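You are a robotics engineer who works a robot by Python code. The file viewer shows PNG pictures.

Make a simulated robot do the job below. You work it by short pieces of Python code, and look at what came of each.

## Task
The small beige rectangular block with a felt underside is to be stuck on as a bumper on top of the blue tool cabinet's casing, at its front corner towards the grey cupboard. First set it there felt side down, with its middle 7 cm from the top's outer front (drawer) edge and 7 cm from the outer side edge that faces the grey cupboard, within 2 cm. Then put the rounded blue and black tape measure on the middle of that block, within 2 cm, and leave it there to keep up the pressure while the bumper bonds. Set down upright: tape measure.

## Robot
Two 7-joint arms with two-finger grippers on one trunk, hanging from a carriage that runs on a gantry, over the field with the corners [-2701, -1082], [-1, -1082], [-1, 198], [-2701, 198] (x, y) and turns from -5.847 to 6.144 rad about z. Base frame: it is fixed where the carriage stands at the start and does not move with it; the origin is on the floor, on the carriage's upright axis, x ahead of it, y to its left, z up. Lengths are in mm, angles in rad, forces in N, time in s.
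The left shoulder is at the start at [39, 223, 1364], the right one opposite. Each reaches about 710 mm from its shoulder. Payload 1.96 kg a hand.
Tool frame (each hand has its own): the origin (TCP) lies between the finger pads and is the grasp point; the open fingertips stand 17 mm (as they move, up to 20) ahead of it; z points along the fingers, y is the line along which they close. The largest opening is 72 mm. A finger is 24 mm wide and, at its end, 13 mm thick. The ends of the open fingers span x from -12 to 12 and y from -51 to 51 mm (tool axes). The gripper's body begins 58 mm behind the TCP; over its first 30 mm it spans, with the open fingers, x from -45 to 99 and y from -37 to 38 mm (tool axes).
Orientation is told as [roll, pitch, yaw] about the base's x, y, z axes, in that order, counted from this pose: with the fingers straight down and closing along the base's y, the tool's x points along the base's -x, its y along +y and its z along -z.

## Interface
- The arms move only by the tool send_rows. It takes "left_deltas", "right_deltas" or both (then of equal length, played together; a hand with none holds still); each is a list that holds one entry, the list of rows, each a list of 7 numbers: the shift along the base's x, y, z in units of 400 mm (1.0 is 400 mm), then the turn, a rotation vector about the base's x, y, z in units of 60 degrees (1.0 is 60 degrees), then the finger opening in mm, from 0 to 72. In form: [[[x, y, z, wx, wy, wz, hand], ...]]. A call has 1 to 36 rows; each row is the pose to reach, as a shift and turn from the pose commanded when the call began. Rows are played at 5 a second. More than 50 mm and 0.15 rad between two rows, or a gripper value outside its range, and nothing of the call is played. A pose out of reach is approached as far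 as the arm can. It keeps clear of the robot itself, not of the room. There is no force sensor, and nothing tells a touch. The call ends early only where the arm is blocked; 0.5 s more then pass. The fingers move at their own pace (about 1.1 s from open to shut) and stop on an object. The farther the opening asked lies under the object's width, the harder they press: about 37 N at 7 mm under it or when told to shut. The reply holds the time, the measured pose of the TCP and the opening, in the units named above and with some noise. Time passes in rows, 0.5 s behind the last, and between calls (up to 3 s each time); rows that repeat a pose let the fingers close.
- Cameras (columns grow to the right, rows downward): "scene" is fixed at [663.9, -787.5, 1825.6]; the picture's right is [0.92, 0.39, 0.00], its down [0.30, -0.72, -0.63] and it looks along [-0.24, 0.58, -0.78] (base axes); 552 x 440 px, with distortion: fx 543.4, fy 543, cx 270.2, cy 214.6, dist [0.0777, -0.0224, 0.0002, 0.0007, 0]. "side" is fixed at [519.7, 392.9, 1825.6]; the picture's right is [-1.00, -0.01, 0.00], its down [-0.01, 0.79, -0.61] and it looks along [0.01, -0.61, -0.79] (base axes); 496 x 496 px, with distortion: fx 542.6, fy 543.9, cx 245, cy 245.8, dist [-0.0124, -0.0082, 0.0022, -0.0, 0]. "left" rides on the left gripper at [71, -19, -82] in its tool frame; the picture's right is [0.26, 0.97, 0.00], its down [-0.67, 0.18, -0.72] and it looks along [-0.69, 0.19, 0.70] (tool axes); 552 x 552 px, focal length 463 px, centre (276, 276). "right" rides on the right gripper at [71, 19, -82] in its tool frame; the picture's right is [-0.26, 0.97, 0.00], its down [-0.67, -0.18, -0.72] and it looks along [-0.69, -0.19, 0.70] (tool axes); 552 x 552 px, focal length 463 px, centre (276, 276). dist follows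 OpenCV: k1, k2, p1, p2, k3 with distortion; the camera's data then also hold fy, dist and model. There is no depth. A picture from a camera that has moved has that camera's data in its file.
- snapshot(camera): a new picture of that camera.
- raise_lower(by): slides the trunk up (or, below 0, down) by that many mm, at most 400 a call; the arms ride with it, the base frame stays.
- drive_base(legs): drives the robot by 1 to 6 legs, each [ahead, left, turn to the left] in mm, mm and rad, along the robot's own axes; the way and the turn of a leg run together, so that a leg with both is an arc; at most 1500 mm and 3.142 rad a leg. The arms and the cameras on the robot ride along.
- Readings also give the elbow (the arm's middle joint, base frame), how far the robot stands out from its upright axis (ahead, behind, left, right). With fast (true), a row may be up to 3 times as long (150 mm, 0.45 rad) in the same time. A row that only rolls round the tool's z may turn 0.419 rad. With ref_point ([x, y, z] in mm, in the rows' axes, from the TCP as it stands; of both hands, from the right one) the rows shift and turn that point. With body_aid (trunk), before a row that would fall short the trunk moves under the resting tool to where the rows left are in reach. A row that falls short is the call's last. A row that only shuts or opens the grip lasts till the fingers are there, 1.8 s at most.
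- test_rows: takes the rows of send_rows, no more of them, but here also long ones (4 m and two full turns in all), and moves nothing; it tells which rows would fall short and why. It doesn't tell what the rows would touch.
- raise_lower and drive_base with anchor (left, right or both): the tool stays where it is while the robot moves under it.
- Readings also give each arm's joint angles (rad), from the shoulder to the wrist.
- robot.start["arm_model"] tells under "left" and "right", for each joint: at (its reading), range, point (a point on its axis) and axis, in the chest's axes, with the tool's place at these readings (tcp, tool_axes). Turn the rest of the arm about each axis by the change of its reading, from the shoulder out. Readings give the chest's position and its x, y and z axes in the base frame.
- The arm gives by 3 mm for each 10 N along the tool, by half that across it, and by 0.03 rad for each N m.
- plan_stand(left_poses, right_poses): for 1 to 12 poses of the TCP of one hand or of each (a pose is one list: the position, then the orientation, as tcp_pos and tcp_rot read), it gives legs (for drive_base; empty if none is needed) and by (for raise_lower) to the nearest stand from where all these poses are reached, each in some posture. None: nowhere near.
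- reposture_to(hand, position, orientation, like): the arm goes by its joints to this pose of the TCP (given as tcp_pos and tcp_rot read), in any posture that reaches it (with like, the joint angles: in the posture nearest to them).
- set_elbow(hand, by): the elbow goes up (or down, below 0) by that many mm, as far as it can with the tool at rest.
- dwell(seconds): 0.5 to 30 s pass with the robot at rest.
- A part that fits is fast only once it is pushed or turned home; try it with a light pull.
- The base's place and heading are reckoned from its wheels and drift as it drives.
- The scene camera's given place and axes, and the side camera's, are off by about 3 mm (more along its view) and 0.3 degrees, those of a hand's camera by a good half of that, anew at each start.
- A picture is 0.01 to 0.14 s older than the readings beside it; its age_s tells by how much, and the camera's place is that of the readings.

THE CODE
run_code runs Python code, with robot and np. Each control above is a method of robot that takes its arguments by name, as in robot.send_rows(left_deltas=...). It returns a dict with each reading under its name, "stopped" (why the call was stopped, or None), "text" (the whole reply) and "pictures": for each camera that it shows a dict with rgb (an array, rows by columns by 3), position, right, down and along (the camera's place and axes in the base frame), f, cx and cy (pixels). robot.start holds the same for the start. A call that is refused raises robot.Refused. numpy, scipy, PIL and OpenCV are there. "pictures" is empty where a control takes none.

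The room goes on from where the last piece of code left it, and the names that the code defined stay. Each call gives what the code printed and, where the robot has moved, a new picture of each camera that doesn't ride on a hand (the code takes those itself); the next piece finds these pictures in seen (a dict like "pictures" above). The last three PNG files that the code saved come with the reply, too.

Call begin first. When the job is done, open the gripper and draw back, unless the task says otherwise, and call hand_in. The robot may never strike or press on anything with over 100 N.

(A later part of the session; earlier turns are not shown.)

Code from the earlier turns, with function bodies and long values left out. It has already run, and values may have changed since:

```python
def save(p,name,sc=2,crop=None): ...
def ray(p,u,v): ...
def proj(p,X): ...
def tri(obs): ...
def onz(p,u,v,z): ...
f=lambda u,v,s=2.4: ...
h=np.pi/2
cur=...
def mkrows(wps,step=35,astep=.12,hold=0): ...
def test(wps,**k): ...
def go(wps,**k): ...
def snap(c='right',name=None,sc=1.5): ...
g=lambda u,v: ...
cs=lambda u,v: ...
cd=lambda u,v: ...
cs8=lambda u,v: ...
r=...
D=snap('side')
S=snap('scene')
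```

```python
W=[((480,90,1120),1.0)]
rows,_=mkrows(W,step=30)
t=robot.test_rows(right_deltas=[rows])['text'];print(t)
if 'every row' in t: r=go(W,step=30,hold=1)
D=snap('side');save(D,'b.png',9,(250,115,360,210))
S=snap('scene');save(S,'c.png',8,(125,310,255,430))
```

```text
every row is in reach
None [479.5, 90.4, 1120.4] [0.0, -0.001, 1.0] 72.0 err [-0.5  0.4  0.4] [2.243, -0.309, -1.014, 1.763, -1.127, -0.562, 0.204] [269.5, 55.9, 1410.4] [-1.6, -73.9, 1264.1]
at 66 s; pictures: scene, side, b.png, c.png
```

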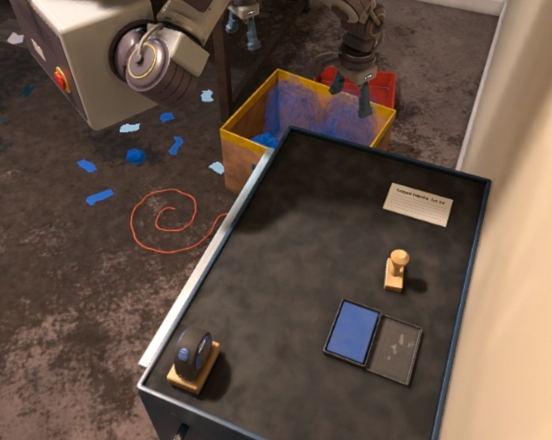

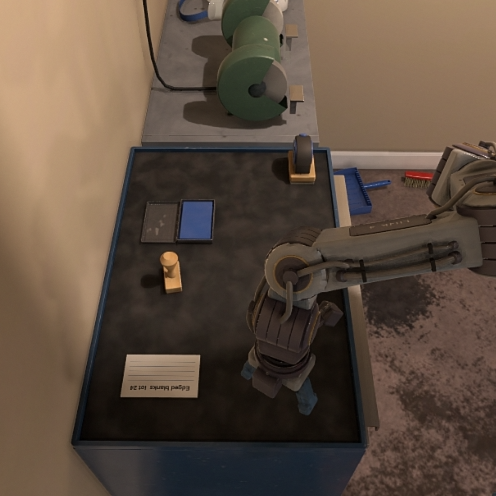

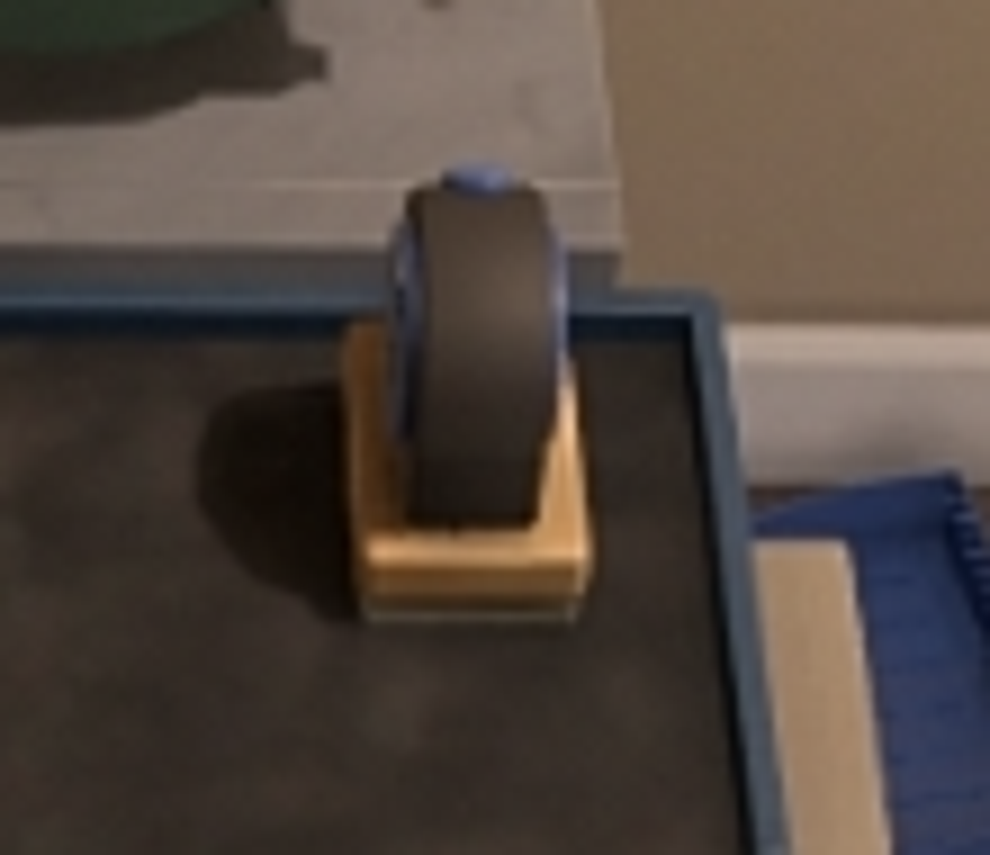

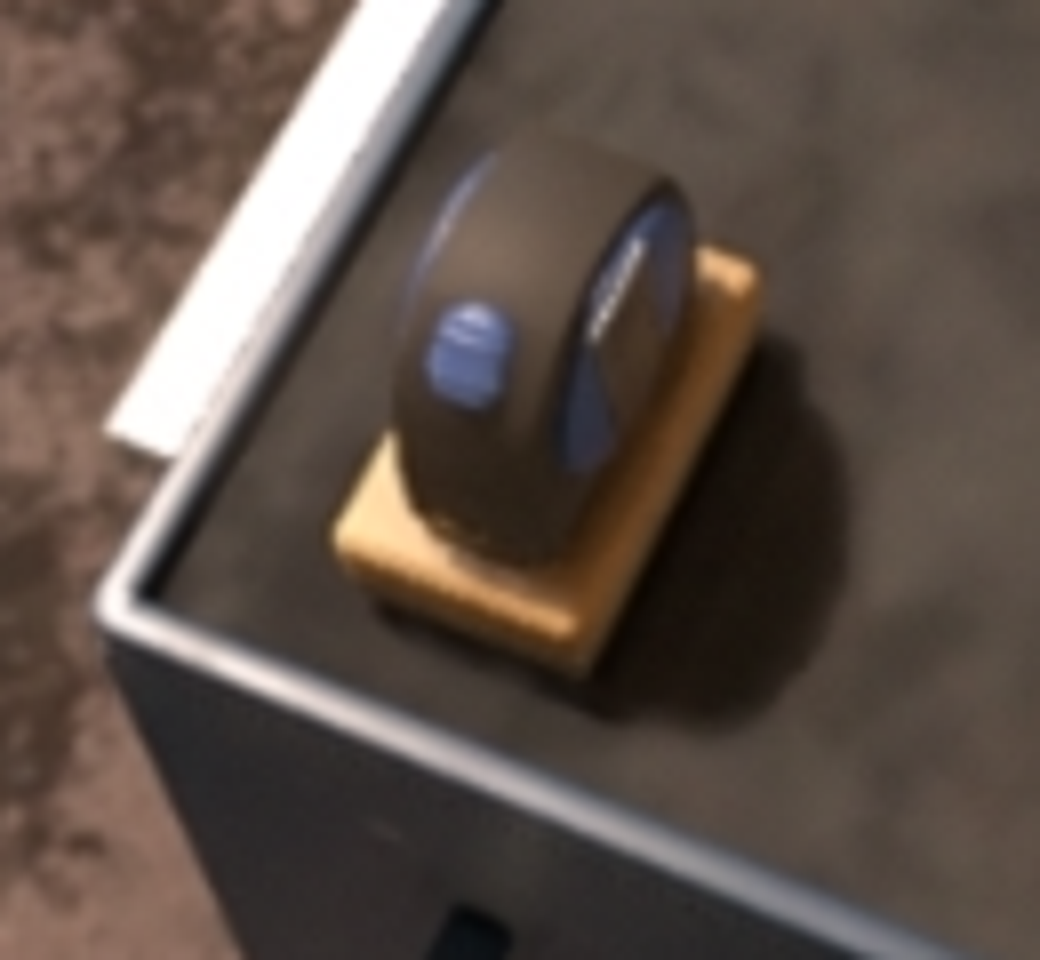

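Request:
hand_in()

```text
Handed in.
```

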